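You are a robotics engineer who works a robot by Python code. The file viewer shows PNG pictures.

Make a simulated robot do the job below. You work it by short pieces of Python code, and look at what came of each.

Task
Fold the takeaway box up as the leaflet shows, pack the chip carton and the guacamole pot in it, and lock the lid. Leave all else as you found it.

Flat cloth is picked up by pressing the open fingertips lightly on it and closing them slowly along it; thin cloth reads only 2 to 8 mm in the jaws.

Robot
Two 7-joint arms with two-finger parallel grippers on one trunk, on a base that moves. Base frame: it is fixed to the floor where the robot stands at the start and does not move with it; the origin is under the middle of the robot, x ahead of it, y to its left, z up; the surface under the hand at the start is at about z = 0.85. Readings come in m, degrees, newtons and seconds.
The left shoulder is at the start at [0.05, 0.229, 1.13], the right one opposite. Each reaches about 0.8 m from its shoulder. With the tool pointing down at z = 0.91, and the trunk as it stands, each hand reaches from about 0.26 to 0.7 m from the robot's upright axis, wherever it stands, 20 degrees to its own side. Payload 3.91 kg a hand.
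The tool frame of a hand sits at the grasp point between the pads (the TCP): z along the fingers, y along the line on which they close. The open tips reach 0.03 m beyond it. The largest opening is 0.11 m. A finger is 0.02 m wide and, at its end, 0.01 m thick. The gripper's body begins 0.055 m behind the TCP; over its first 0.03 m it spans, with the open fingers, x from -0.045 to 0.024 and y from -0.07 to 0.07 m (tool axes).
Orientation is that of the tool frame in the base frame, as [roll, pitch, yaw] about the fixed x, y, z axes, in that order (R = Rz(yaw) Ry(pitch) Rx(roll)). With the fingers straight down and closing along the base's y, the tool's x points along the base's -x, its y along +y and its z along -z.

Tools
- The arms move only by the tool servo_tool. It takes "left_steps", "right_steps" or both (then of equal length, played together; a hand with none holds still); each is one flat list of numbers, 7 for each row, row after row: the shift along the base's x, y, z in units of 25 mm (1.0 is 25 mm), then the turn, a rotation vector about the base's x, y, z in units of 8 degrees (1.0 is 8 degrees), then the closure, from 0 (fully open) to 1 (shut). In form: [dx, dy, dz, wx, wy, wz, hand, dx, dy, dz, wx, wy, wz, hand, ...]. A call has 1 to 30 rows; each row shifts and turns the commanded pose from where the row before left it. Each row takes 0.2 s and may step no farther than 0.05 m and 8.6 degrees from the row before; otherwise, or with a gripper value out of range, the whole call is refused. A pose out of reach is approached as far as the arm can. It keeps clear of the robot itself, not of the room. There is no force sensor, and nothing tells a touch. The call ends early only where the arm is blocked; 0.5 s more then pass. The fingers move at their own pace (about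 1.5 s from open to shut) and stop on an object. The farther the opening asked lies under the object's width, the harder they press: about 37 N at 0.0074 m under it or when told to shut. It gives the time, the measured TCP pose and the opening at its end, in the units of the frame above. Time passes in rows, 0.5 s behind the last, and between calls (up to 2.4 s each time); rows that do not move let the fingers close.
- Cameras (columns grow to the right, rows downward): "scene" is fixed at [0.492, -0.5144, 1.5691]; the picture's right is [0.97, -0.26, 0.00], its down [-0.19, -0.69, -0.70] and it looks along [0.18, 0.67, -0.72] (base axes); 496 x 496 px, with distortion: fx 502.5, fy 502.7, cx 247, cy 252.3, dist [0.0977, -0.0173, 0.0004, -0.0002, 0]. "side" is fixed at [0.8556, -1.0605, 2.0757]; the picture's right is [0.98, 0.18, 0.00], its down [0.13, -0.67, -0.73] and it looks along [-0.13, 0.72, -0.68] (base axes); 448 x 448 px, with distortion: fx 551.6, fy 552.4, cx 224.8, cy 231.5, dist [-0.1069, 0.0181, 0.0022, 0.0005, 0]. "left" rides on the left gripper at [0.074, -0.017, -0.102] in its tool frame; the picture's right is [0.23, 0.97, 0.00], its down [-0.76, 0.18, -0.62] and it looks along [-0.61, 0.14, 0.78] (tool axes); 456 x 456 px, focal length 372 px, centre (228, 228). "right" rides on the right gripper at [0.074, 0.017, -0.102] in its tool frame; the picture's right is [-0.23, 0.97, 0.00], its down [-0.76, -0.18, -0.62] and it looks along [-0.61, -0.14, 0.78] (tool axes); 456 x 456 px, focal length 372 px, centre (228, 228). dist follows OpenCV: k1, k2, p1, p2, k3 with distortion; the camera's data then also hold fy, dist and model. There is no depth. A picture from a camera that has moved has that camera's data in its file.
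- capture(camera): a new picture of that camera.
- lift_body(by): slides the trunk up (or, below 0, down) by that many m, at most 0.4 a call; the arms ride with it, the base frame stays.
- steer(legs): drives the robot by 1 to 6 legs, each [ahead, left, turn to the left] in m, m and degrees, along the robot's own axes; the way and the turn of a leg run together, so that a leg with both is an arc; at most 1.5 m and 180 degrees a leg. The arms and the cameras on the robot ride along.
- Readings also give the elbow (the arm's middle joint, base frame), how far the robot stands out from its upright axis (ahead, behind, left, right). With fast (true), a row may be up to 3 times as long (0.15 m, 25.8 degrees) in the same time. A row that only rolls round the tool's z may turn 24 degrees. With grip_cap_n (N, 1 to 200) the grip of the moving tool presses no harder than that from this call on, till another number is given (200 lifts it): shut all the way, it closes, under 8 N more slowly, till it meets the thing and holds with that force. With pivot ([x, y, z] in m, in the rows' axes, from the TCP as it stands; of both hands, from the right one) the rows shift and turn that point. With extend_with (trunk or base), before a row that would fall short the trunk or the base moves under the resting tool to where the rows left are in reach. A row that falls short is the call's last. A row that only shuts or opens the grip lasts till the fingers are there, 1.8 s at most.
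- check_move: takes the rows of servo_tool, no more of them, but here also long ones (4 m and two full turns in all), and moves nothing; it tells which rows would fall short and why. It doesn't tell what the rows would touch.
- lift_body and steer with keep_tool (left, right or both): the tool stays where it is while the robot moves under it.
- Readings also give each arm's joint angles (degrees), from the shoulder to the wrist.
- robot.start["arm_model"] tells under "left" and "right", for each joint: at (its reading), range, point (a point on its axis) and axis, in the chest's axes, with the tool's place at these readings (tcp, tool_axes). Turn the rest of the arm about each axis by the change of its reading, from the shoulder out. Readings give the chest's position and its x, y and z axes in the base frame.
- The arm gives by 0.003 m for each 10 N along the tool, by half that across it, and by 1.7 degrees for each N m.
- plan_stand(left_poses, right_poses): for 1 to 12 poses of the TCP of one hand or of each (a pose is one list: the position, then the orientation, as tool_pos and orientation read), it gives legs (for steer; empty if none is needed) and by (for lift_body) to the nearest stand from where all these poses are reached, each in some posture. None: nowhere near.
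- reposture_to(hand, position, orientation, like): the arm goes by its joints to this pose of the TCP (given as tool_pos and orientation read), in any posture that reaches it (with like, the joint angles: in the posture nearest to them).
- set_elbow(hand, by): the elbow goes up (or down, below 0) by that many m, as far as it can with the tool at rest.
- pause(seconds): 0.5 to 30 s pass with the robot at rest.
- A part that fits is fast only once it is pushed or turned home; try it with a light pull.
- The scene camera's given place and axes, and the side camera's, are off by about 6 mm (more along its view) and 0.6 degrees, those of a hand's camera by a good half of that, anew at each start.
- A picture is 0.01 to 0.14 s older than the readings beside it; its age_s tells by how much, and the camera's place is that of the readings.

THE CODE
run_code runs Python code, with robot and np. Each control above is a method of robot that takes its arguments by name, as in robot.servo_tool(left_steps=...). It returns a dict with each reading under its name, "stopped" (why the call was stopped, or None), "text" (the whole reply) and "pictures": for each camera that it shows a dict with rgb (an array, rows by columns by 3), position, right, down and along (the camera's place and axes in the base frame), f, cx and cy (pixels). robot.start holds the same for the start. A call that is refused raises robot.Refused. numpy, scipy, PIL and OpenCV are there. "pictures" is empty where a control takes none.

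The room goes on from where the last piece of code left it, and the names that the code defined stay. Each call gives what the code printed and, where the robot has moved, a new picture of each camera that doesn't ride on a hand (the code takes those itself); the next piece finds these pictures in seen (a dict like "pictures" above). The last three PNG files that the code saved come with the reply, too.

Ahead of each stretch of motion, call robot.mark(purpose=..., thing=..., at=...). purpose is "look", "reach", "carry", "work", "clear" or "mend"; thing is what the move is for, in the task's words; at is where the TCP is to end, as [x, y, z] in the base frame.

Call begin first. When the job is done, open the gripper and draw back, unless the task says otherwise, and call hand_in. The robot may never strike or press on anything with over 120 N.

Request:
begin()

```text
The code runs in /workdir/runs/start0.
time: 0.0
left_tool_pos: [0.4216, 0.3925, 1.0838]
left_orientation: [179.9, 0.0, -180.0]
left_finger_gap: 0.11
left_joint angles: [91.1, -21.5, 64.8, 97.8, -94.8, -115.2, -77.6]
left_elbow: [0.3442, 0.1314, 1.1417]
right_tool_pos: [0.4165, -0.0298, 1.0109]
right_orientation: [-180.0, 0.0, -180.0]
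right_finger_gap: 0.1101
right_joint angles: [82.5, 17.6, -68.4, 100.2, -93.9, 110.2, -99.4]
right_elbow: [0.3494, -0.3027, 1.0978]
trunk travel left (down, up): [-0.35, 0.153]
robot x, y, heading: [-0.0005, -0.0027, -0.1]
stands out: [0.468, 0.295, 0.462, 0.367]
chest position: [0.0003, -0.0005, 1.1303]
chest axes: [[1.0, 0.0, 0.0], [0.0, 1.0, 0.0], [0.0, 0.0, 1.0]]
at 0 s; pictures: scene, side
```

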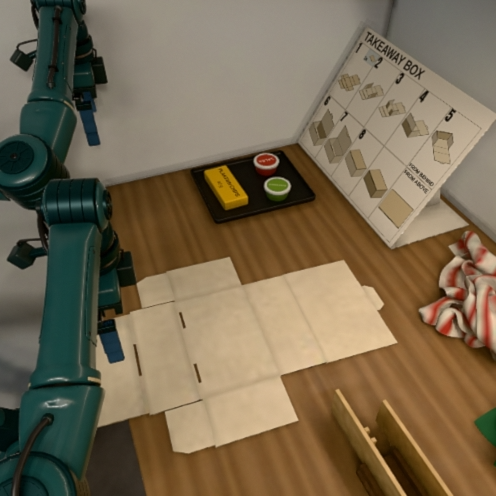

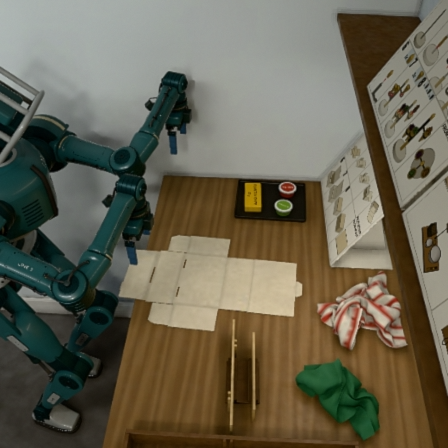

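```python
import cv2
from PIL import Image
print(robot.start.keys())
print(robot.start['arm_model'])
P={}
for c in ['scene','side','left','right']:
    r=robot.capture(camera=c)
    P[c]=r['pictures'][c]
    print(c,{k:v for k,v in P[c].items() if k!='rgb'})
def save(img,name,s=2):
    Image.fromarray(img).resize((img.shape[1]*s,img.shape[0]*s),Image.LANCZOS).save(name)
save(P['left']['rgb'],'l.png');save(P['right']['rgb'],'r.png')
save(P['scene']['rgb'][10:260,280:496],'leaf.png',5)
```

```text
dict_keys(['stopped', 'text', 'time', 'left_tool_pos', 'left_orientation', 'left_finger_gap', 'left_joint angles', 'left_elbow', 'right_tool_pos', 'right_orientation', 'right_finger_gap', 'right_joint angles', 'right_elbow', 'trunk travel left (down, up)', 'robot x, y, heading', 'stands out', 'chest position', 'chest axes', 'pictures', 'arm_model'])
{'left': {'at': [91.12, -21.49, 64.83, 97.76, -94.84, -115.17, -77.58], 'range': [[-66.0, 170.0], [-23.0, 147.0], [-147.0, 147.0], [2.0, 144.0], [-164.0, 164.0], [-115.0, 115.0], [-172.0, 172.0]], 'point': [[0.05, 0.1646, 0.0], [0.05, 0.229, 0.0], [0.1365, 0.1949, 0.0017], [0.3449, 0.1323, 0.0143], [0.3829, 0.2121, 0.0566], [0.4226, 0.3925, 0.1434], [0.4226, 0.3925, 0.0884]], 'axis': [[0.0, -1.0, 0.0], [-0.0196, 0.0, 0.9998], [-0.9303, 0.3663, -0.0182], [-0.1735, -0.3957, 0.9019], [-0.1947, -0.8839, -0.4253], [0.9766, -0.215, 0.0], [0.0001, 0.0, 1.0]], 'slides': [False, False, False, False, False, False, False], 'tcp': [0.4226, 0.3925, -0.0466], 'tool_axes': [[-1.0, 0.0, 0.0001], [0.0, 1.0, 0.0], [-0.0001, 0.0, -1.0]]}, 'right': {'at': [82.54, 17.64, -68.37, 100.24, -93.87, 110.22, -99.44], 'range': [[-66.0, 170.0], [-23.0, 147.0], [-147.0, 147.0], [2.0, 144.0], [-164.0, 164.0], [-115.0, 115.0], [-172.0, 172.0]], 'point': [[0.05, -0.1646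, 0.0], [0.05, -0.229, 0.0], [0.1379, -0.2572, -0.0115], [0.3495, -0.3052, -0.0318], [0.384, -0.2192, 0.0001], [0.4154, -0.0303, 0.0706], [0.4154, -0.0303, 0.0156]], 'axis': [[0.0, -1.0, 0.0], [-0.1298, 0.0, -0.9915], [0.9449, -0.303, -0.1237], [0.0099, -0.3512, 0.9362], [0.1539, 0.9257, 0.3456], [-0.9865, 0.164, 0.0], [0.0, 0.0, -1.0]], 'slides': [False, False, False, False, False, False, False], 'tcp': [0.4154, -0.0303, -0.1194], 'tool_axes': [[-1.0, 0.0, 0.0], [0.0, 1.0, 0.0], [0.0, 0.0, -1.0]]}}
scene {'position': array([ 0.492 , -0.5144,  1.5691]), 'right': array([ 0.9654, -0.2607,  0.    ]), 'down': array([-0.1869, -0.6921, -0.6972]), 'along': array([ 0.1817,  0.6731, -0.7169]), 'f': 502.5, 'cx': 247.0, 'cy': 252.3, 'fy': 502.7, 'dist': array([ 0.0977, -0.0173,  0.0004, -0.0002,  0.    ]), 'model': 'radial', 'age_s': 0.124}
side {'position': array([ 0.8556, -1.0605,  2.0757]), 'right': array([0.9828, 0.1845, 0.    ]), 'down': array([ 0.126 , -0.6711, -0.7305]), 'along': array([-0.1348,  0.718 , -0.6829]), 'f': 551.6, 'cx': 224.8, 'cy': 231.5, 'fy': 552.4, 'dist': array([-0.1069,  0.0181,  0.0022,  0.0005,  0.    ]), 'model': 'radial', 'age_s': 0.108}
left {'position': array([0.3489, 0.3752, 1.1859]), 'right': array([-2.27e-01,  9.74e-01, -6.00e-04]), 'down': array([0.7603, 0.1776, 0.6248]), 'along': array([ 0.6086,  0.1414, -0.7808]), 'f': 371.7, 'cx': 228.0, 'cy': 228.0, 'age_s': 0.116}
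right {'position': array([ 0.3415, -0.0145,  1.1126]), 'right': array([2.259e-01, 9.741e-01, 2.000e-04]), 'down': array([ 0.7615, -0.1768,  0.6235]), 'along': array([ 0.6075, -0.1407, -0.7818]), 'f': 371.7, 'cx': 228.0, 'cy': 228.0, 'age_s': 0.134}
at 0 s; pictures: l.png, r.png, leaf.png
```

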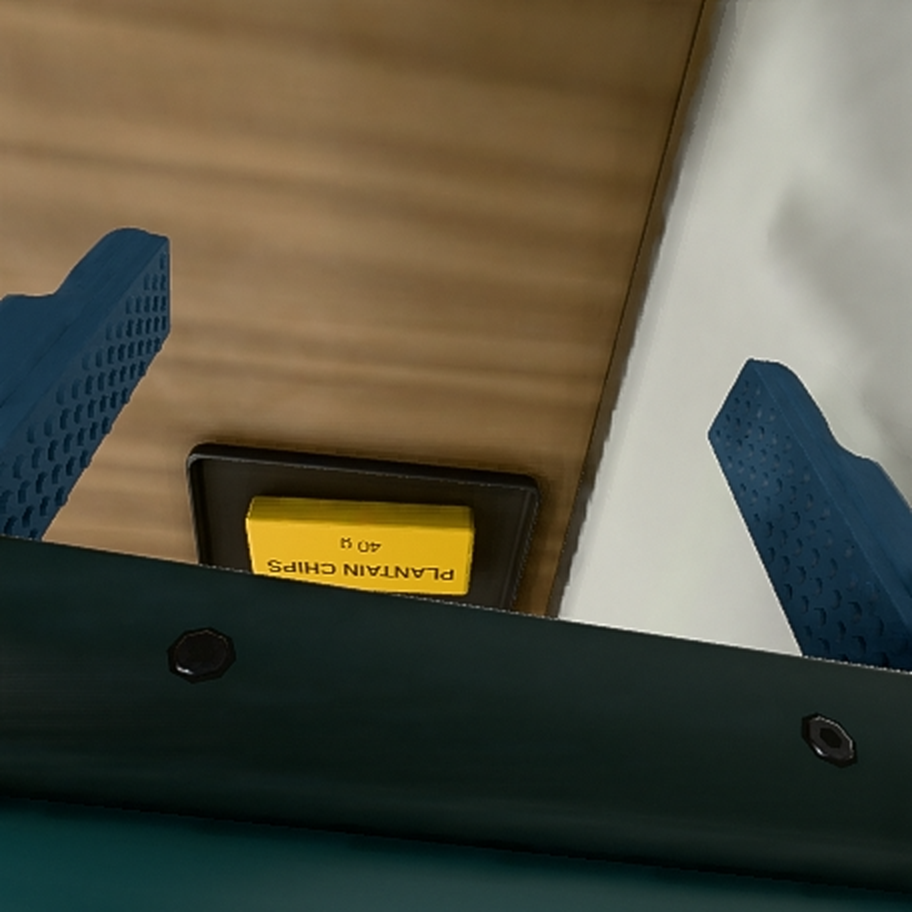

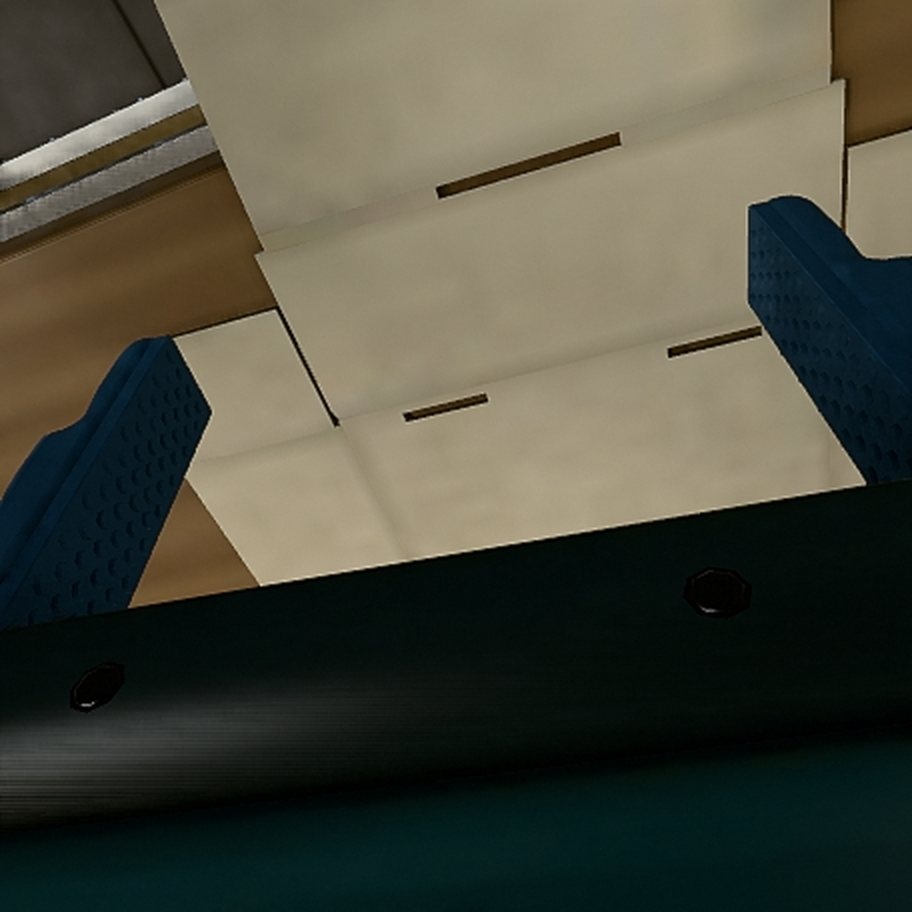

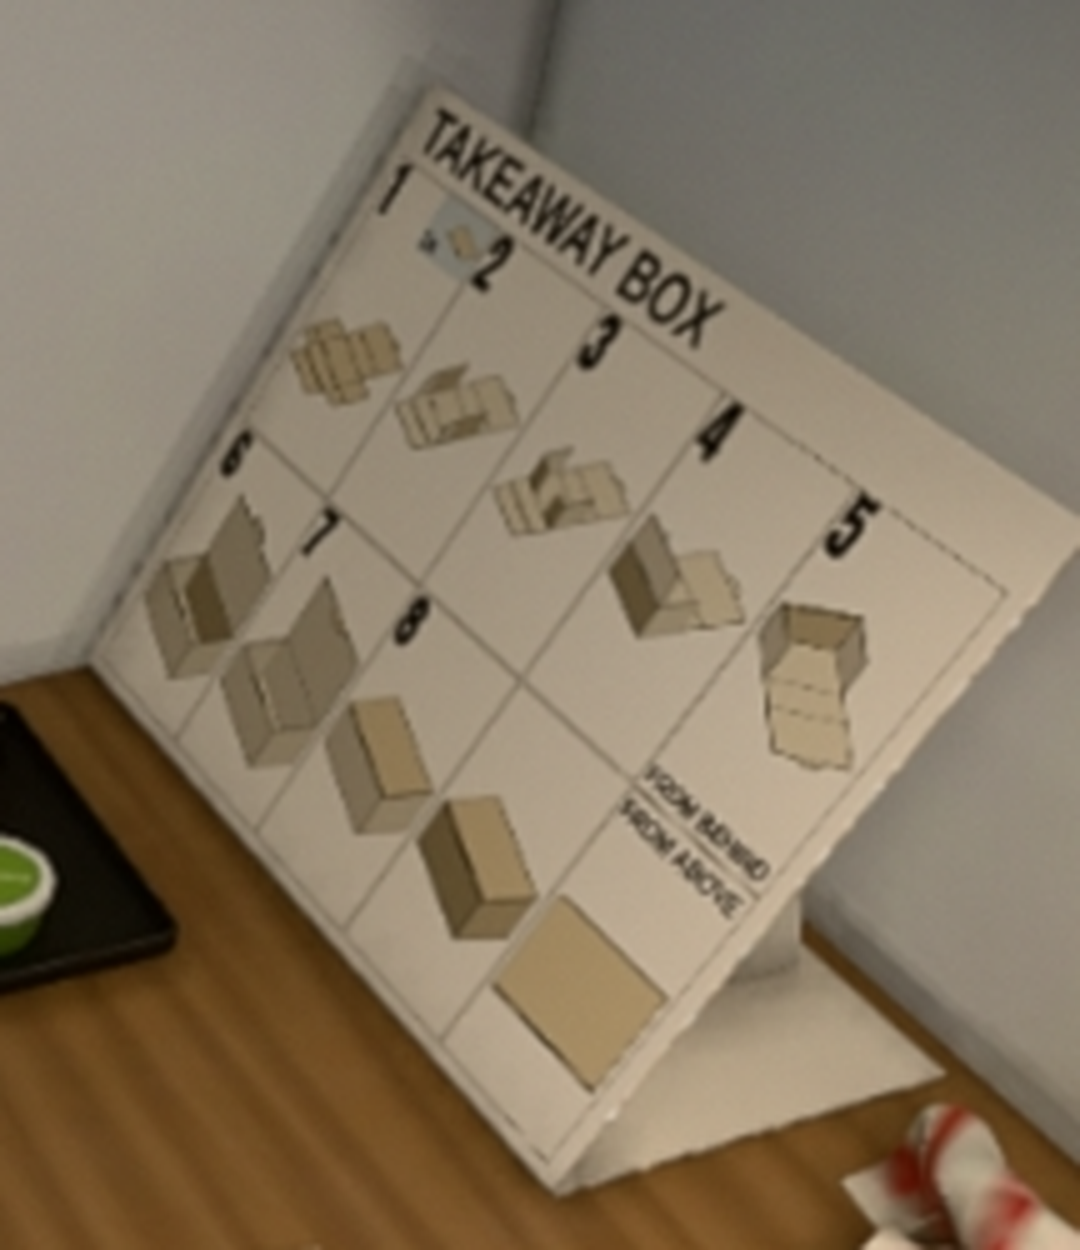

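```python
def avg(c,n=8):
    ims=[robot.capture(camera=c)['pictures'][c] for i in range(n)]
    p=dict(ims[-1]); p['rgb']=np.mean([i['rgb'].astype(float) for i in ims],0).round().astype(np.uint8); return p
def K(p): return np.array([[p['f'],0,p['cx']],[0,p.get('fy',p['f']),p['cy']],[0,0,1.]])
def Rc(p): return np.array([p['right'],p['down'],p['along']])
def proj(p,X):
    X=np.asarray(X,float); sh=X.shape[:-1]
    Xc=(X.reshape(-1,3)-p['position'])@Rc(p).T
    x=Xc[:,0]/Xc[:,2];y=Xc[:,1]/Xc[:,2]
    d=p.get('dist',np.zeros(5)); r2=x*x+y*y
    k=1+d[0]*r2+d[1]*r2*r2+d[4]*r2**3
    xd=x*k+2*d[2]*x*y+d[3]*(r2+2*x*x); yd=y*k+d[2]*(r2+2*y*y)+2*d[3]*x*y
    return np.stack([xd*p['f']+p['cx'],yd*p.get('fy',p['f'])+p['cy']],-1).reshape(sh+(2,))
def ray(p,uv):
    xy=cv2.undistortPoints(np.array([[uv]],float),K(p),np.array(p.get('dist',np.zeros(5)),float))[0,0]
    d=Rc(p).T@np.array([xy[0],xy[1],1]); return d/np.linalg.norm(d)
def hit(p,uv,z=0.85):
    d=ray(p,uv); return p['position']+d*(z-p['position'][2])/d[2]
def tri(obs):
    A=np.zeros((3,3));b=np.zeros(3)
    for p,uv in obs:
        d=ray(p,uv);M=np.eye(3)-np.outer(d,d);A+=M;b+=M@p['position']
    X=np.linalg.solve(A,b); return X,[ (proj(p,X)-uv).round(1) for p,uv in obs]
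def ortho(p,x0,x1,y0,y1,z=0.85,res=0.0005,grid=0.05):
    xs=np.arange(x0,x1,res);ys=np.arange(y1,y0,-res)
    X,Y=np.meshgrid(xs,ys);uv=proj(p,np.stack([X,Y,np.full_like(X,z)],-1)).astype(np.float32)
    im=cv2.remap(p['rgb'],uv[...,0],uv[...,1],cv2.INTER_CUBIC)
    if grid:
        for x in np.arange(np.ceil(x0/grid)*grid,x1,grid):
            u=int(round((x-x0)/res)); cv2.line(im,(u,0),(u,10),(255,0,0),1); cv2.putText(im,'%.2f'%x,(u+2,22),0,0.4,(255,0,0))
            for y in np.arange(np.ceil(y0/grid)*grid,y1,grid):
                v=int(round((y1-y)/res)); cv2.drawMarker(im,(u,v),(0,0,255),cv2.MARKER_CROSS,7)
        for y in np.arange(np.ceil(y0/grid)*grid,y1,grid):
            v=int(round((y1-y)/res)); cv2.putText(im,'%.2f'%y,(2,v),0,0.4,(255,0,0))
    return im
S0=avg('scene',12);D0=avg('side',12);R0=avg('right',4);L0=avg('left',4)
Image.fromarray(ortho(S0,0.3,0.95,-0.2,0.2)).save('o1.png')
Image.fromarray(ortho(D0,0.3,0.95,-0.2,0.2)).save('o2.png')
src=np.float32([[280+437/5,10+85/5],[280+1110/5,10+530/5],[280+555/5,10+1195/5],[280+88/5,10+660/5]])-0.4
H=cv2.getPerspectiveTransform(src,np.float32([[0,0],[1500,0],[1500,1100],[0,1100]]))
Image.fromarray(cv2.warpPerspective(S0['rgb'],H,(1500,1100),flags=cv2.INTER_LANCZOS4)).save('leaf.png')
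```

```text
at 0 s; pictures: o1.png, o2.png, leaf.png
```

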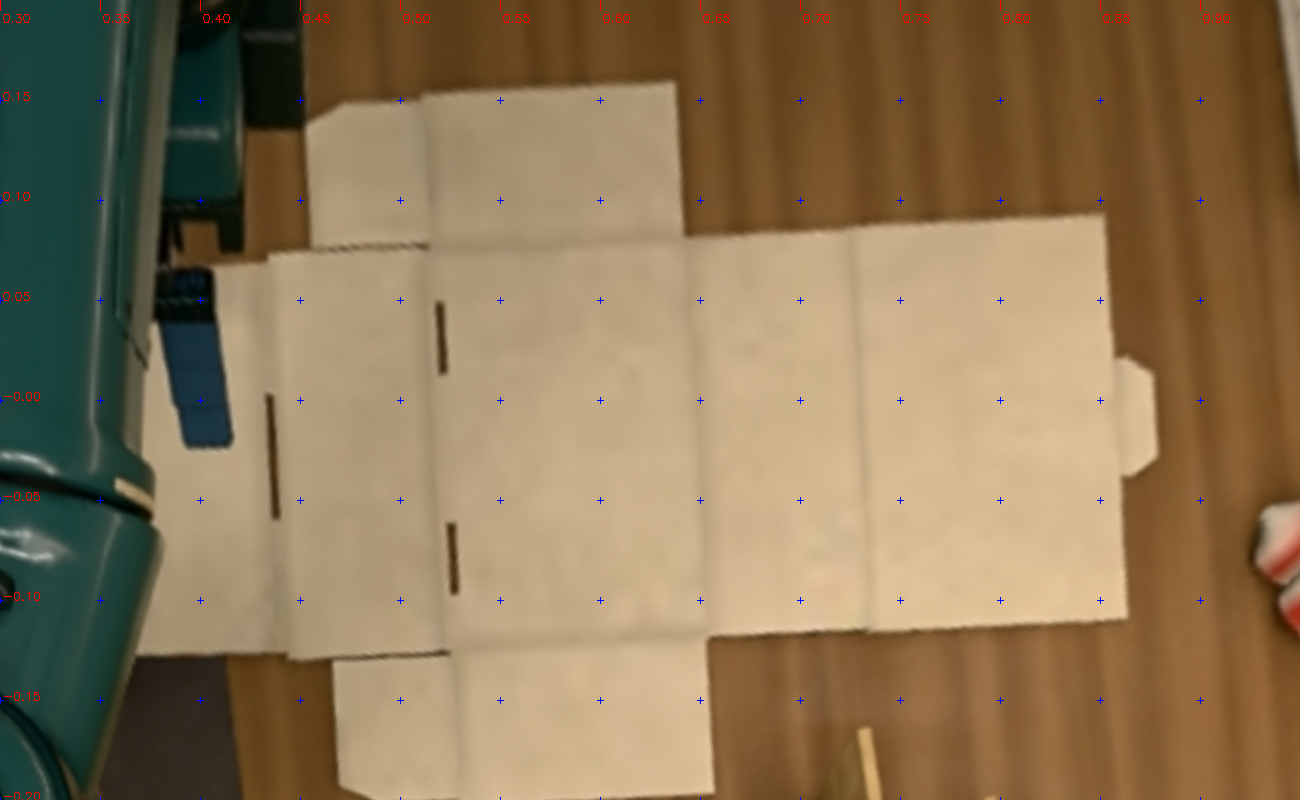

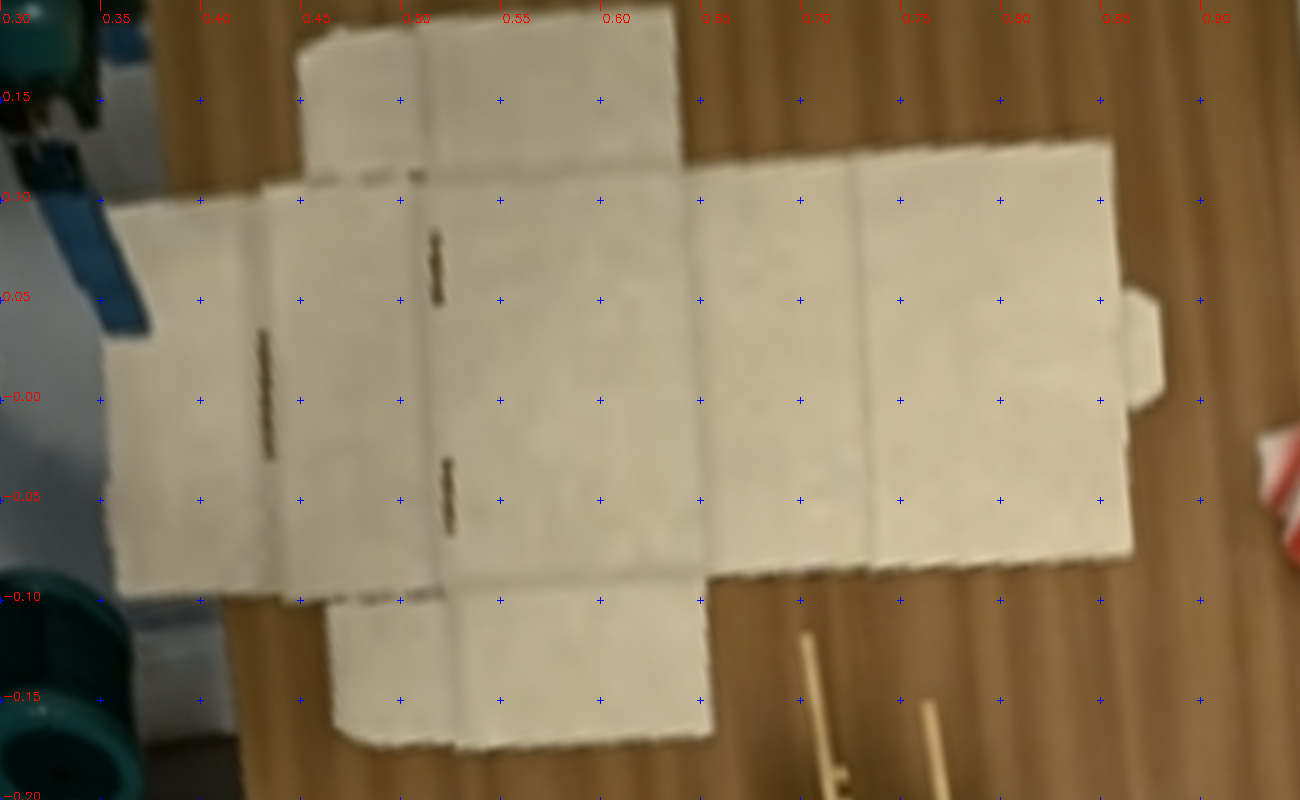

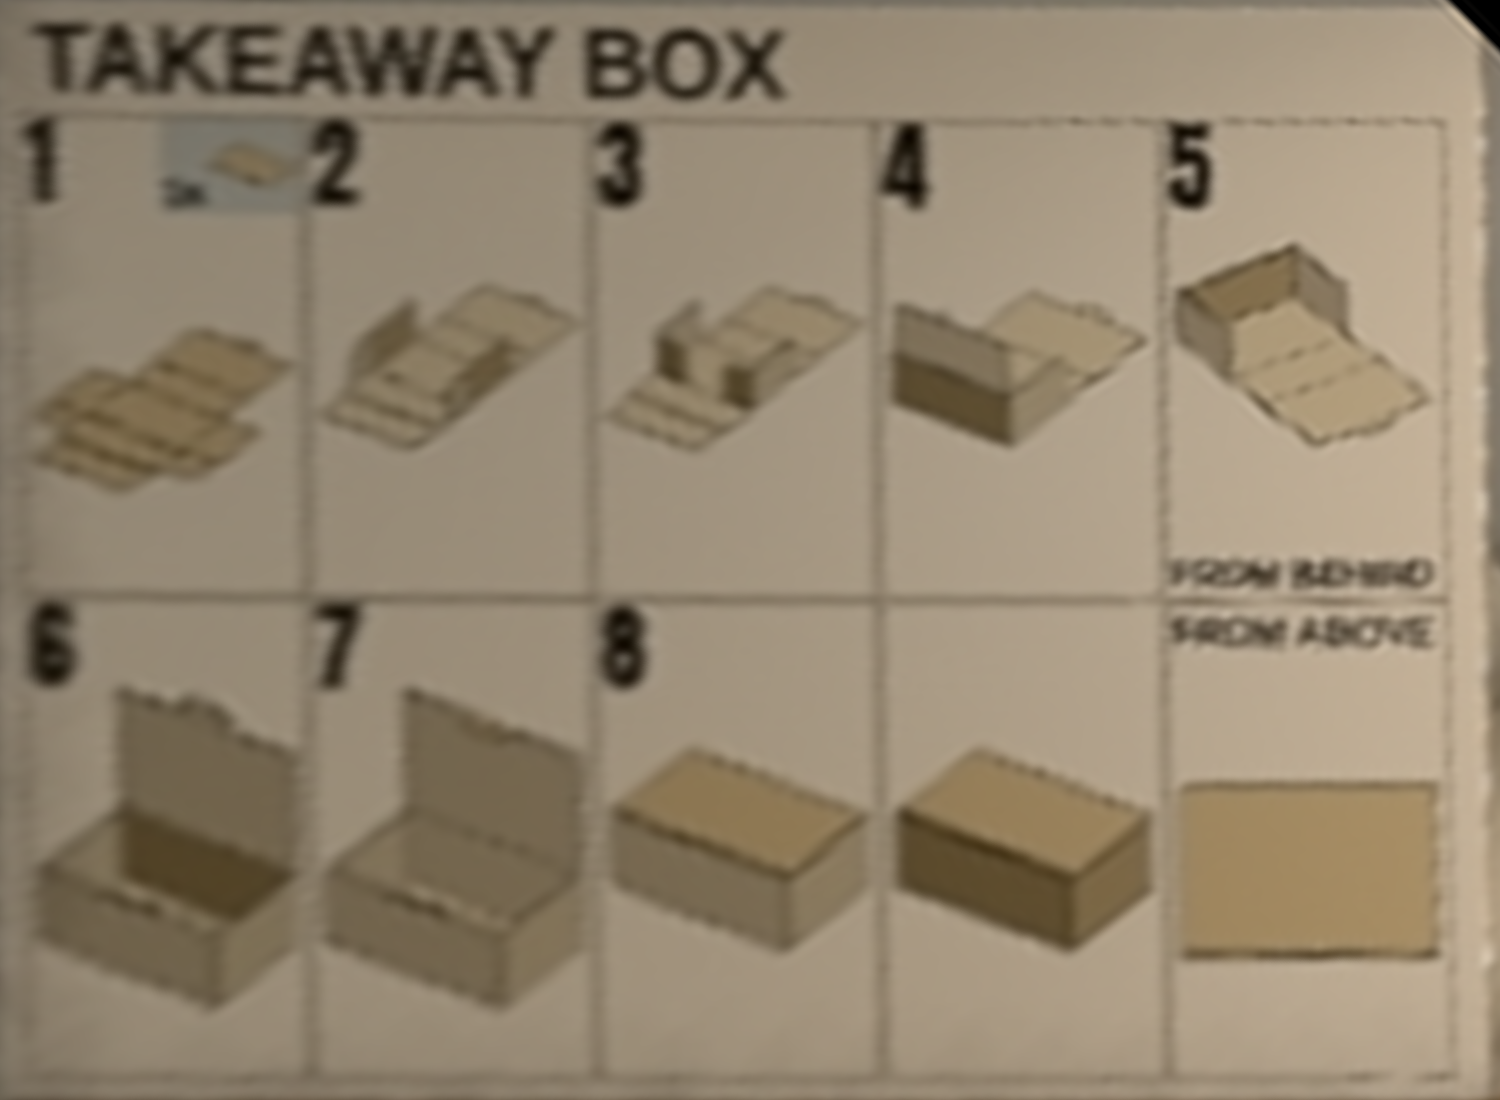

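```python
def crop(p,u0,v0,u1,v1,s,name,pts=None,step=10):
    im=p['rgb'][v0:v1,u0:u1]
    im=cv2.resize(im,None,fx=s,fy=s,interpolation=cv2.INTER_CUBIC)
    for u in range((u0//step+1)*step,u1,step):
        x=int((u-u0+0.5)*s); cv2.line(im,(x,0),(x,6),(255,0,0),1)
        if u%(2*step)==0: cv2.putText(im,str(u),(x-10,18),0,0.4,(255,0,0))
    for v in range((v0//step+1)*step,v1,step):
        y=int((v-v0+0.5)*s); cv2.line(im,(0,y),(6,y),(255,0,0),1)
        if v%(2*step)==0: cv2.putText(im,str(v),(8,y+4),0,0.4,(255,0,0))
    if pts is not None:
        for q in np.atleast_2d(pts):
            cv2.drawMarker(im,(int((q[0]-u0+0.5)*s),int((q[1]-v0+0.5)*s)),(0,255,0),cv2.MARKER_CROSS,9)
    Image.fromarray(im).save(name)
Image.fromarray(ortho(R0,0.3,0.65,-0.2,0.2,res=0.0004)).save('o1.png')
crop(S0,60,230,410,470,4,'a.png')
crop(D0,100,170,320,345,6,'b.png')
```

```text
at 0 s; pictures: o1.png, a.png, b.png
```

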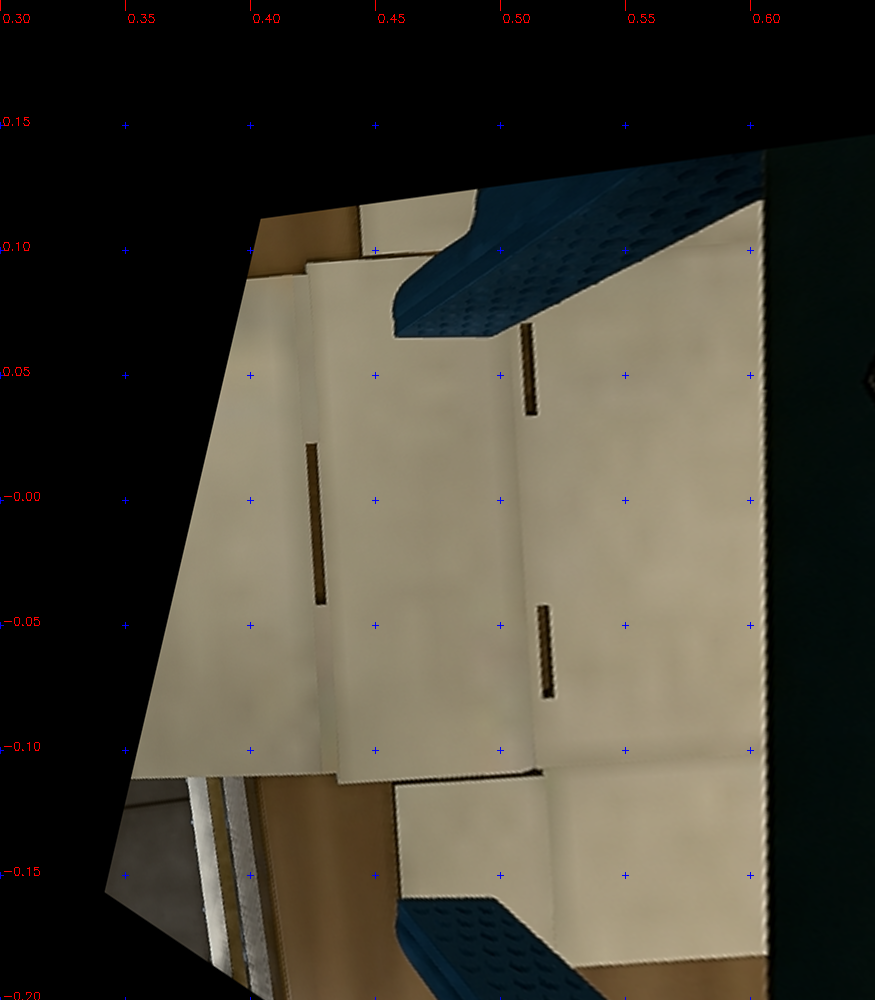

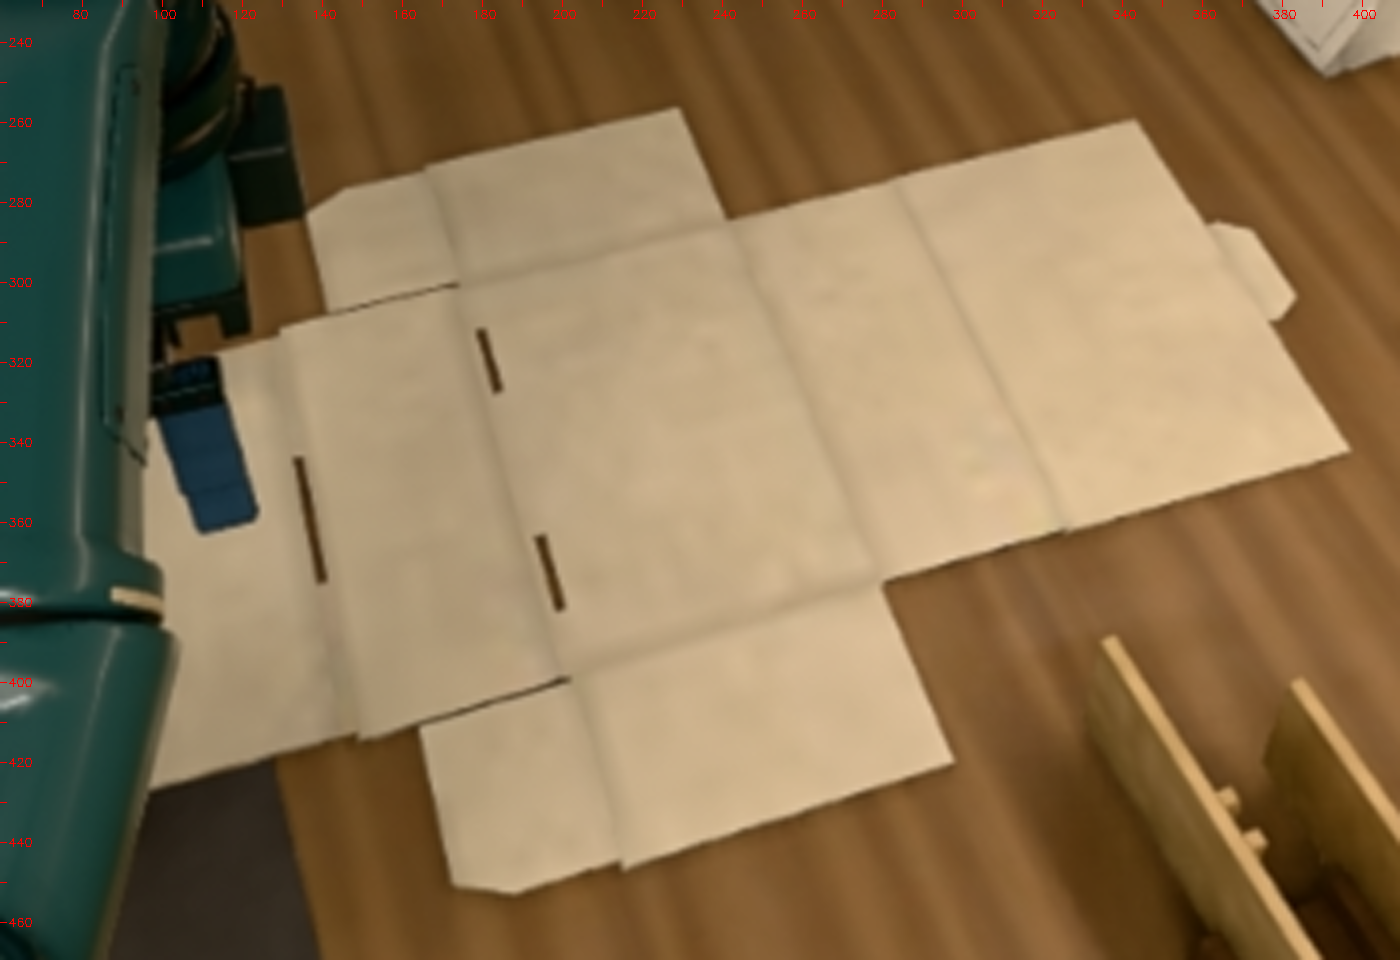

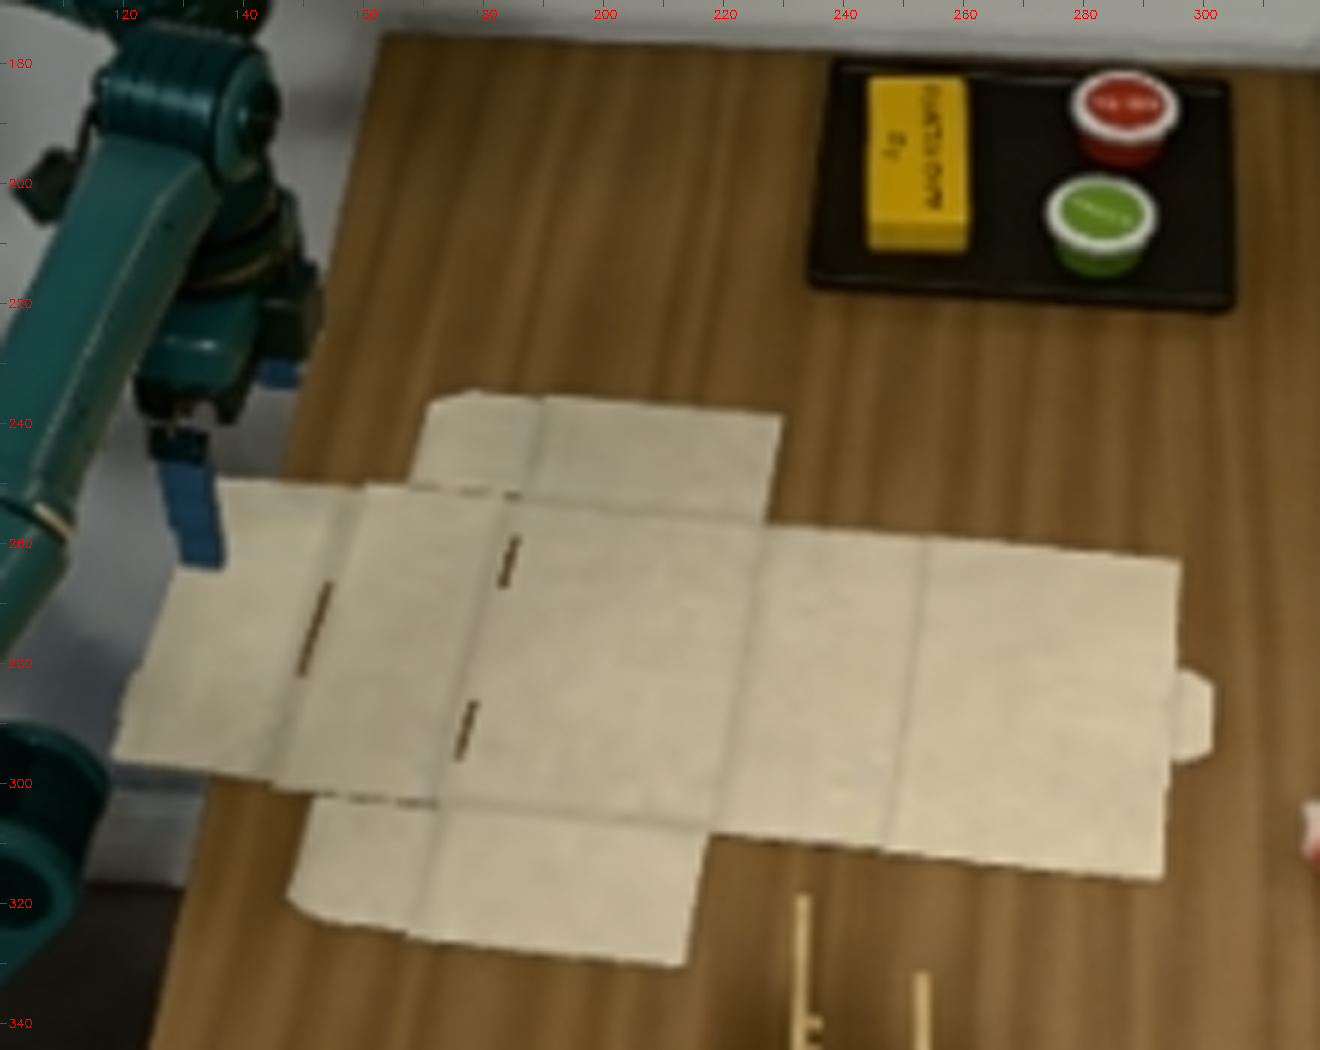

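```python
from scipy.spatial.transform import Rotation as Rot
from scipy.optimize import least_squares
sa=lambda x,y:(60+(x+.5)/4-.5,230+(y+.5)/4-.5)
sb=lambda x,y:(100+(x+.5)/6-.5,170+(y+.5)/6-.5)
sr=lambda x,y:((x+.5)/2-.5,(y+.5)/2-.5)
OB={'A1':dict(s=sa(680,107),d=sb(783,416)),'A2':dict(s=sa(726,220),d=sb(766,524)),'A3':dict(s=sa(1137,120),d=sb(1182,562)),
'A4':dict(s=sa(1351,451),d=sb(1163,880)),'A5':dict(s=sa(883,582),d=sb(709,833)),'A6':dict(s=sa(955,763),d=sb(685,967)),
'A7':dict(s=sa(622,871),d=sb(405,936)),'A8':dict(s=sa(358,741),d=sb(272,789),r=sr(255,254)),'A9':dict(s=sa(279,328),d=sb(365,483),r=sr(845,80)),
'SL+':dict(s=sa(482,329),d=sb(516,537),r=sr(761,331)),'SL-':dict(s=sa(498,392),d=sb(504,587),r=sr(669,353)),
'SR+':dict(s=sa(540,535),d=sb(474,702),r=sr(487,398)),'SR-':dict(s=sa(560,610),d=sb(459,760),r=sr(404,417)),
'T+':dict(s=sa(298,457),d=sb(329,582),r=sr(620,139)),'T-':dict(s=sa(322,583),d=sb(301,676),r=sr(438,192)),
'ER':dict(s=sa(419,726),d=sb(314,796),r=sr(276,309)),'EL':dict(s=sa(329,314),d=sb(411,485),r=sr(848,147)),
'A10':dict(s=sa(425,165),d=sb(545,395))}
def pose(r,h): return np.array(r[h+'_tool_pos']),Rot.from_euler('xyz',r[h+'_orientation'],degrees=True).as_matrix()
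def tips(r,h):
    p,R=pose(r,h);g=r[h+'_finger_gap']/2
    return np.array([p+R@np.array([x,sg*(g+t),0.03]) for sg in(-1,1) for t in (0,0.01) for x in (0.01,-0.01)])
T=np.vstack([tips(robot.start,'left'),tips(robot.start,'right')])
crop(S0,50,60,150,160,10,'a.png',proj(S0,T))
crop(D0,110,100,210,280,7,'b.png',proj(D0,T))
crop(R0,60,20,456,260,4,'c.png',proj(R0,T[8:]))
print(proj(S0,T[8:]))
```

```text
[[104.84615337 346.46256249]
 [119.83453437 343.09969489]
 [105.32670681 352.5299492 ]
 [120.46341302 349.09074621]
 [ 99.92546237 286.97280123]
 [113.47291936 284.30828898]
 [ 99.50938357 282.14798236]
 [112.94108013 279.53613943]]
at 0 s; pictures: a.png, b.png, c.png
```

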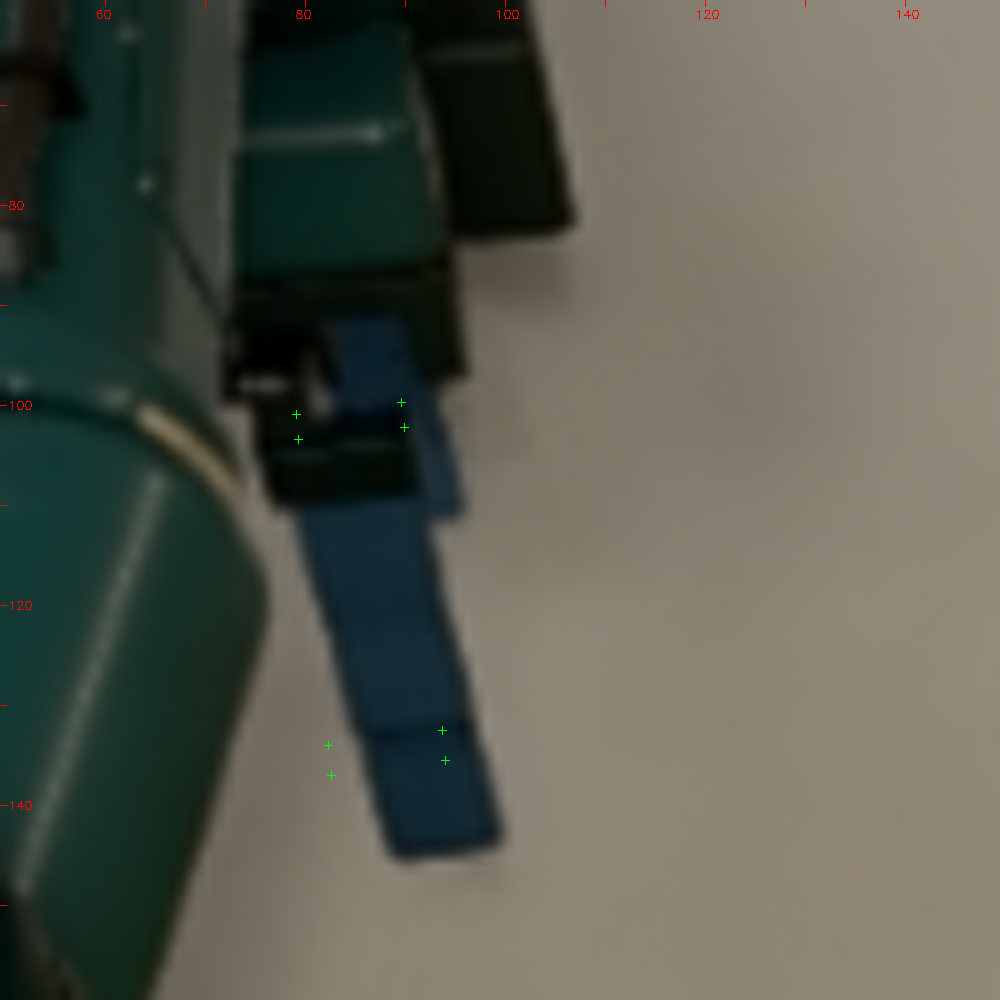

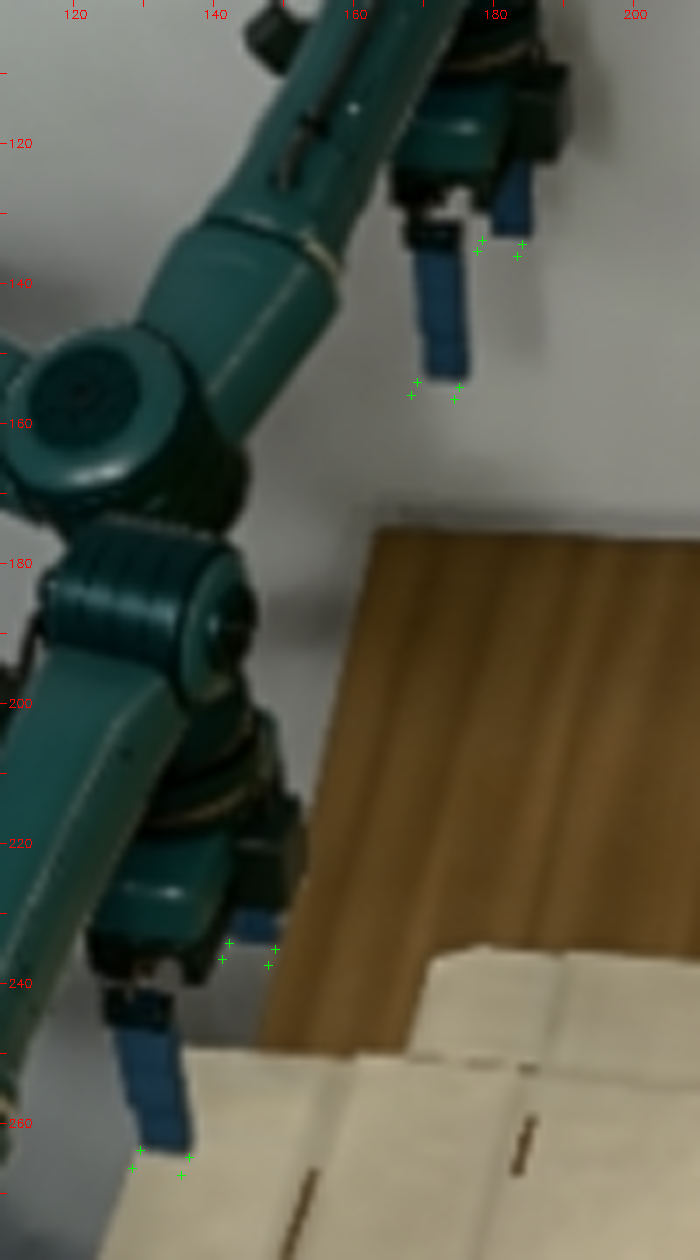

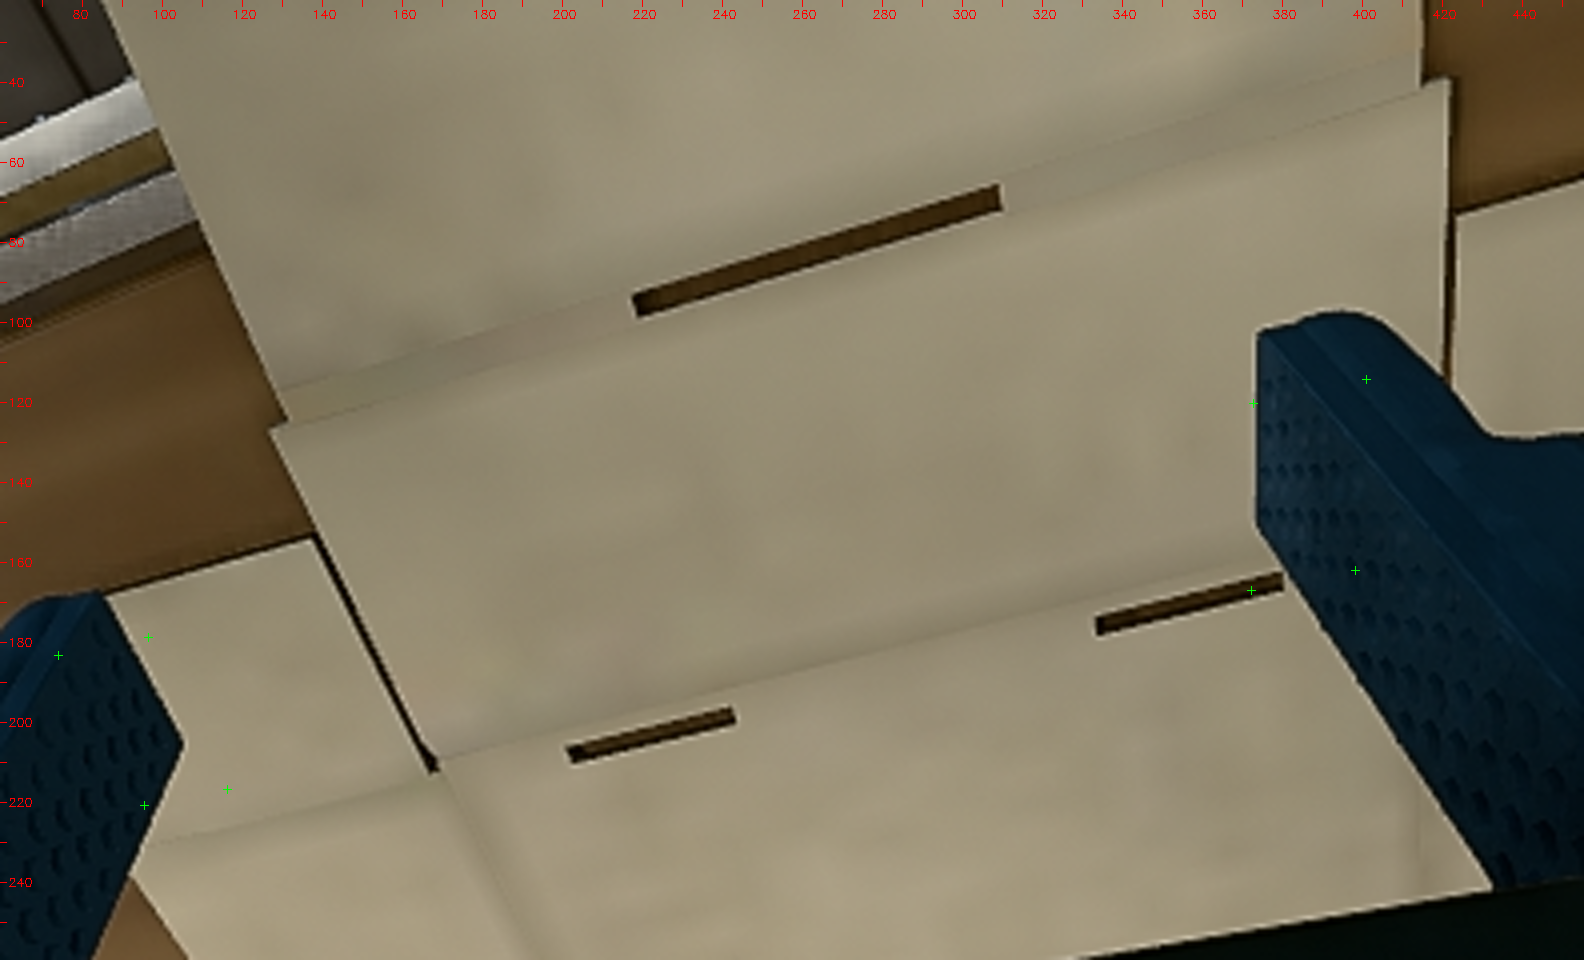

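```python
def adj(p,d):
    q=dict(p);R=Rot.from_rotvec(d[3:6]).as_matrix()@Rc(p)
    q['position']=p['position']+Rc(p).T@d[:3];q['right'],q['down'],q['along']=R;return q
def tp(r,h,v): p,R=pose(r,h);return p+R@np.array(v)
st=robot.start
s7=lambda x,y:(110+(x+.5)/7-.5,100+(y+.5)/7-.5)
s10=lambda x,y:(50+(x+.5)/10-.5,60+(y+.5)/10-.5)
FX=[('s',tp(st,'left',[.01,-.063,.029]),s10(390,861)),('s',tp(st,'left',[-.01,-.063,.029]),s10(504,844)),
('s',tp(st,'right',[.01,-.063,.029]),sa(197,534)),('s',tp(st,'right',[-.01,-.063,.029]),sa(260,519)),
('s',tp(st,'left',[-.01,.055,.03]),s10(465,518)),
('d',tp(st,'left',[.01,-.063,.029]),s7(425,379)),('d',tp(st,'left',[-.01,-.063,.029]),s7(469,379)),
('d',tp(st,'left',[.01,.055,.03]),s7(492,236)),('d',tp(st,'left',[-.01,.055,.03]),s7(533,236)),
('d',tp(st,'right',[.01,-.063,.029]),s7(146,1152)),('d',tp(st,'right',[-.01,-.063,.029]),s7(192,1154)),
('d',tp(st,'right',[.01,.055,.03]),s7(235,940)),('d',tp(st,'right',[-.01,.055,.03]),s7(277,941)),
('r',tp(st,'right',[.01,-.055,.03]),sr(172,337)),('r',tp(st,'right',[-.01,-.055,.03]),sr(211,411)),
('r',tp(st,'right',[.01,.055,.03]),sr(749,207)),('r',tp(st,'right',[-.01,.055,.03]),sr(749,303))]
names=list(OB)
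def run(planar):
    def res(x):
        C={'s':adj(S0,x[0:6]),'d':adj(D0,x[6:12]),'r':adj(R0,x[12:18])};X=x[19:].reshape(-1,3);o=[]
        for i,n in enumerate(names):
            for c,uv in OB[n].items(): o+=list((proj(C[c],X[i])-uv)/(0.4 if c!='r' else .6))
            if planar or n[0] in 'ST' : o.append((X[i,2]-x[18])/0.0003)
        for c,Xf,uv in FX: o+=list((proj(C[c],Xf)-uv)/(0.8 if c!='r' else 4))
        sg=np.array([.005,.005,.009,.009,.009,.009])
        o+=list(x[0:6]/sg)+list(x[6:12]/sg)+list(x[12:18]/sg/.6)
        return np.array(o)
    x0=np.r_[np.zeros(18),.85,np.ravel([hit(S0,OB[n]['s']) for n in names])]
    s=least_squares(res,x0);return s
for pl in (False,True):
    s=run(pl);x=s.x;print('cost',s.cost,'z',x[18],np.sqrt(np.linalg.inv(s.jac.T@s.jac)[18,18]));print(x[:18].reshape(3,6).round(4))
    for n,X in zip(names,x[19:].reshape(-1,3)):print(n,X.round(4))
CAL={'scene':x[0:6],'side':x[6:12],'right':x[12:18],'left':np.zeros(6)}
```

```text
cost 13.96095777396941 z 0.8527400982448485 0.001454326772589572
[[-0.0022 -0.0079  0.0047 -0.011   0.0078  0.0046]
 [ 0.0004  0.0008  0.0052  0.003   0.0035  0.0032]
 [ 0.0015  0.0041  0.0043  0.002  -0.0032 -0.0025]]
A1 [0.6336 0.1815 0.8557]
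A2 [0.6386 0.1078 0.8503]
A3 [0.8513 0.1185 0.8523]
A4 [ 0.8624 -0.0868  0.8538]
A5 [ 0.6513 -0.1001  0.8568]
A6 [ 0.6551 -0.1779  0.8552]
A7 [ 0.5264 -0.1862  0.856 ]
A8 [ 0.4406 -0.1107  0.8523]
A9 [0.4287 0.0949 0.8528]
SL+ [0.5159 0.071  0.8527]
SL- [0.5176 0.0351 0.8528]
SR+ [ 0.5223 -0.0406  0.8527]
SR- [ 0.5239 -0.077   0.8528]
T+ [0.4304 0.0234 0.8528]
T- [ 0.4339 -0.0398  0.8527]
ER [ 0.4631 -0.1113  0.8531]
EL [0.4512 0.0986 0.851 ]
A10 [0.5056 0.1766 0.8535]
cost 16.614106914648072 z 0.8529203276624696 0.0013398241503054119
[[-0.0029 -0.007   0.0054 -0.0121  0.0074  0.0044]
 [ 0.0016  0.0015  0.0048  0.0025  0.0042  0.0032]
 [ 0.0016  0.0041  0.0046  0.0021 -0.0028 -0.0033]]
A1 [0.6338 0.1843 0.8529]
A2 [0.6383 0.1057 0.8529]
A3 [0.8509 0.1182 0.8529]
A4 [ 0.8624 -0.0861  0.8529]
A5 [ 0.6516 -0.0976  0.8529]
A6 [ 0.6552 -0.1766  0.8529]
A7 [ 0.5262 -0.1845  0.8529]
A8 [ 0.4405 -0.1106  0.8528]
A9 [0.4289 0.0948 0.8529]
SL+ [0.5159 0.0709 0.8529]
SL- [0.5176 0.035  0.8529]
SR+ [ 0.5222 -0.0406  0.8529]
SR- [ 0.5237 -0.077   0.8529]
T+ [0.4305 0.0234 0.8529]
T- [ 0.4339 -0.0398  0.8529]
ER [ 0.463  -0.1111  0.853 ]
EL [0.4509 0.0977 0.8528]
A10 [0.5055 0.1772 0.8529]
at 0 s; pictures: none, as the robot has not moved
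```

```python
def cal(p,c): return adj(p,CAL[c])
S=cal(S0,'scene');D=cal(D0,'side');Rr=cal(R0,'right')
PT=dict(zip(names,x[19:].reshape(-1,3)))
yaw0=np.radians(3.25)
def Rz(a): return Rot.from_euler('z',a).as_matrix()
O=np.array([0.5137,-0.0033,0.8529])
for n in names: print(n,(Rz(yaw0).T@(PT[n]-O)).round(4))
def orthoB(p,O,yaw,x0,x1,y0,y1,z=0,res=0.0004,grid=0.02):
    xs=np.arange(x0,x1,res);ys=np.arange(y1,y0,-res)
    X,Y=np.meshgrid(xs,ys);W=np.stack([X,Y,np.full_like(X,z)],-1)@Rz(yaw).T+O
    uv=proj(p,W).astype(np.float32)
    im=cv2.remap(p['rgb'],uv[...,0],uv[...,1],cv2.INTER_CUBIC)
    for xx in np.arange(np.ceil(x0/grid)*grid,x1,grid):
        u=int(round((xx-x0)/res)); cv2.putText(im,'%d'%round(xx*1000),(u-8,12),0,0.4,(255,0,0))
        for y in np.arange(np.ceil(y0/grid)*grid,y1,grid):
            v=int(round((y1-y)/res)); cv2.drawMarker(im,(u,v),(0,0,255),cv2.MARKER_CROSS,5)
    for y in np.arange(np.ceil(y0/grid)*grid,y1,grid):
        v=int(round((y1-y)/res)); cv2.putText(im,'%d'%round(y*1000),(2,v+4),0,0.4,(255,0,0))
    return im
Image.fromarray(orthoB(S,O,yaw0,-.2,.38,-.2,.2)).save('a.png')
Image.fromarray(orthoB(Rr,O,yaw0,-.18,.1,-.2,.13,res=0.00025,grid=0.01)).save('b.png')
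Image.fromarray(ortho(D,0.2,1.3,-0.7,0.6,z=0.851,res=0.001,grid=0.1)).save('c.png')
```

```text
A1 [0.1305 0.1805 0.    ]
A2 [0.1305 0.1018 0.    ]
A3 [0.3436 0.1022 0.    ]
A4 [ 0.3434 -0.1025  0.    ]
A5 [ 0.1323 -0.102   0.    ]
A6 [ 0.1315 -0.181   0.    ]
A7 [ 0.0022 -0.1816  0.    ]
A8 [-7.920e-02 -1.029e-01 -1.000e-04]
A9 [-0.0791  0.1027  0.    ]
SL+ [0.0064 0.0739 0.    ]
SL- [0.006  0.0381 0.    ]
SR+ [ 0.0063 -0.0377  0.    ]
SR- [ 0.0058 -0.0741  0.    ]
T+ [-0.0816  0.0313  0.    ]
T- [-0.0817 -0.0319  0.    ]
ER [-5.670e-02 -1.048e-01  1.000e-04]
EL [-5.700e-02  1.044e-01 -1.000e-04]
A10 [0.0021 0.1807 0.    ]
at 0 s; pictures: a.png, b.png, c.png
```

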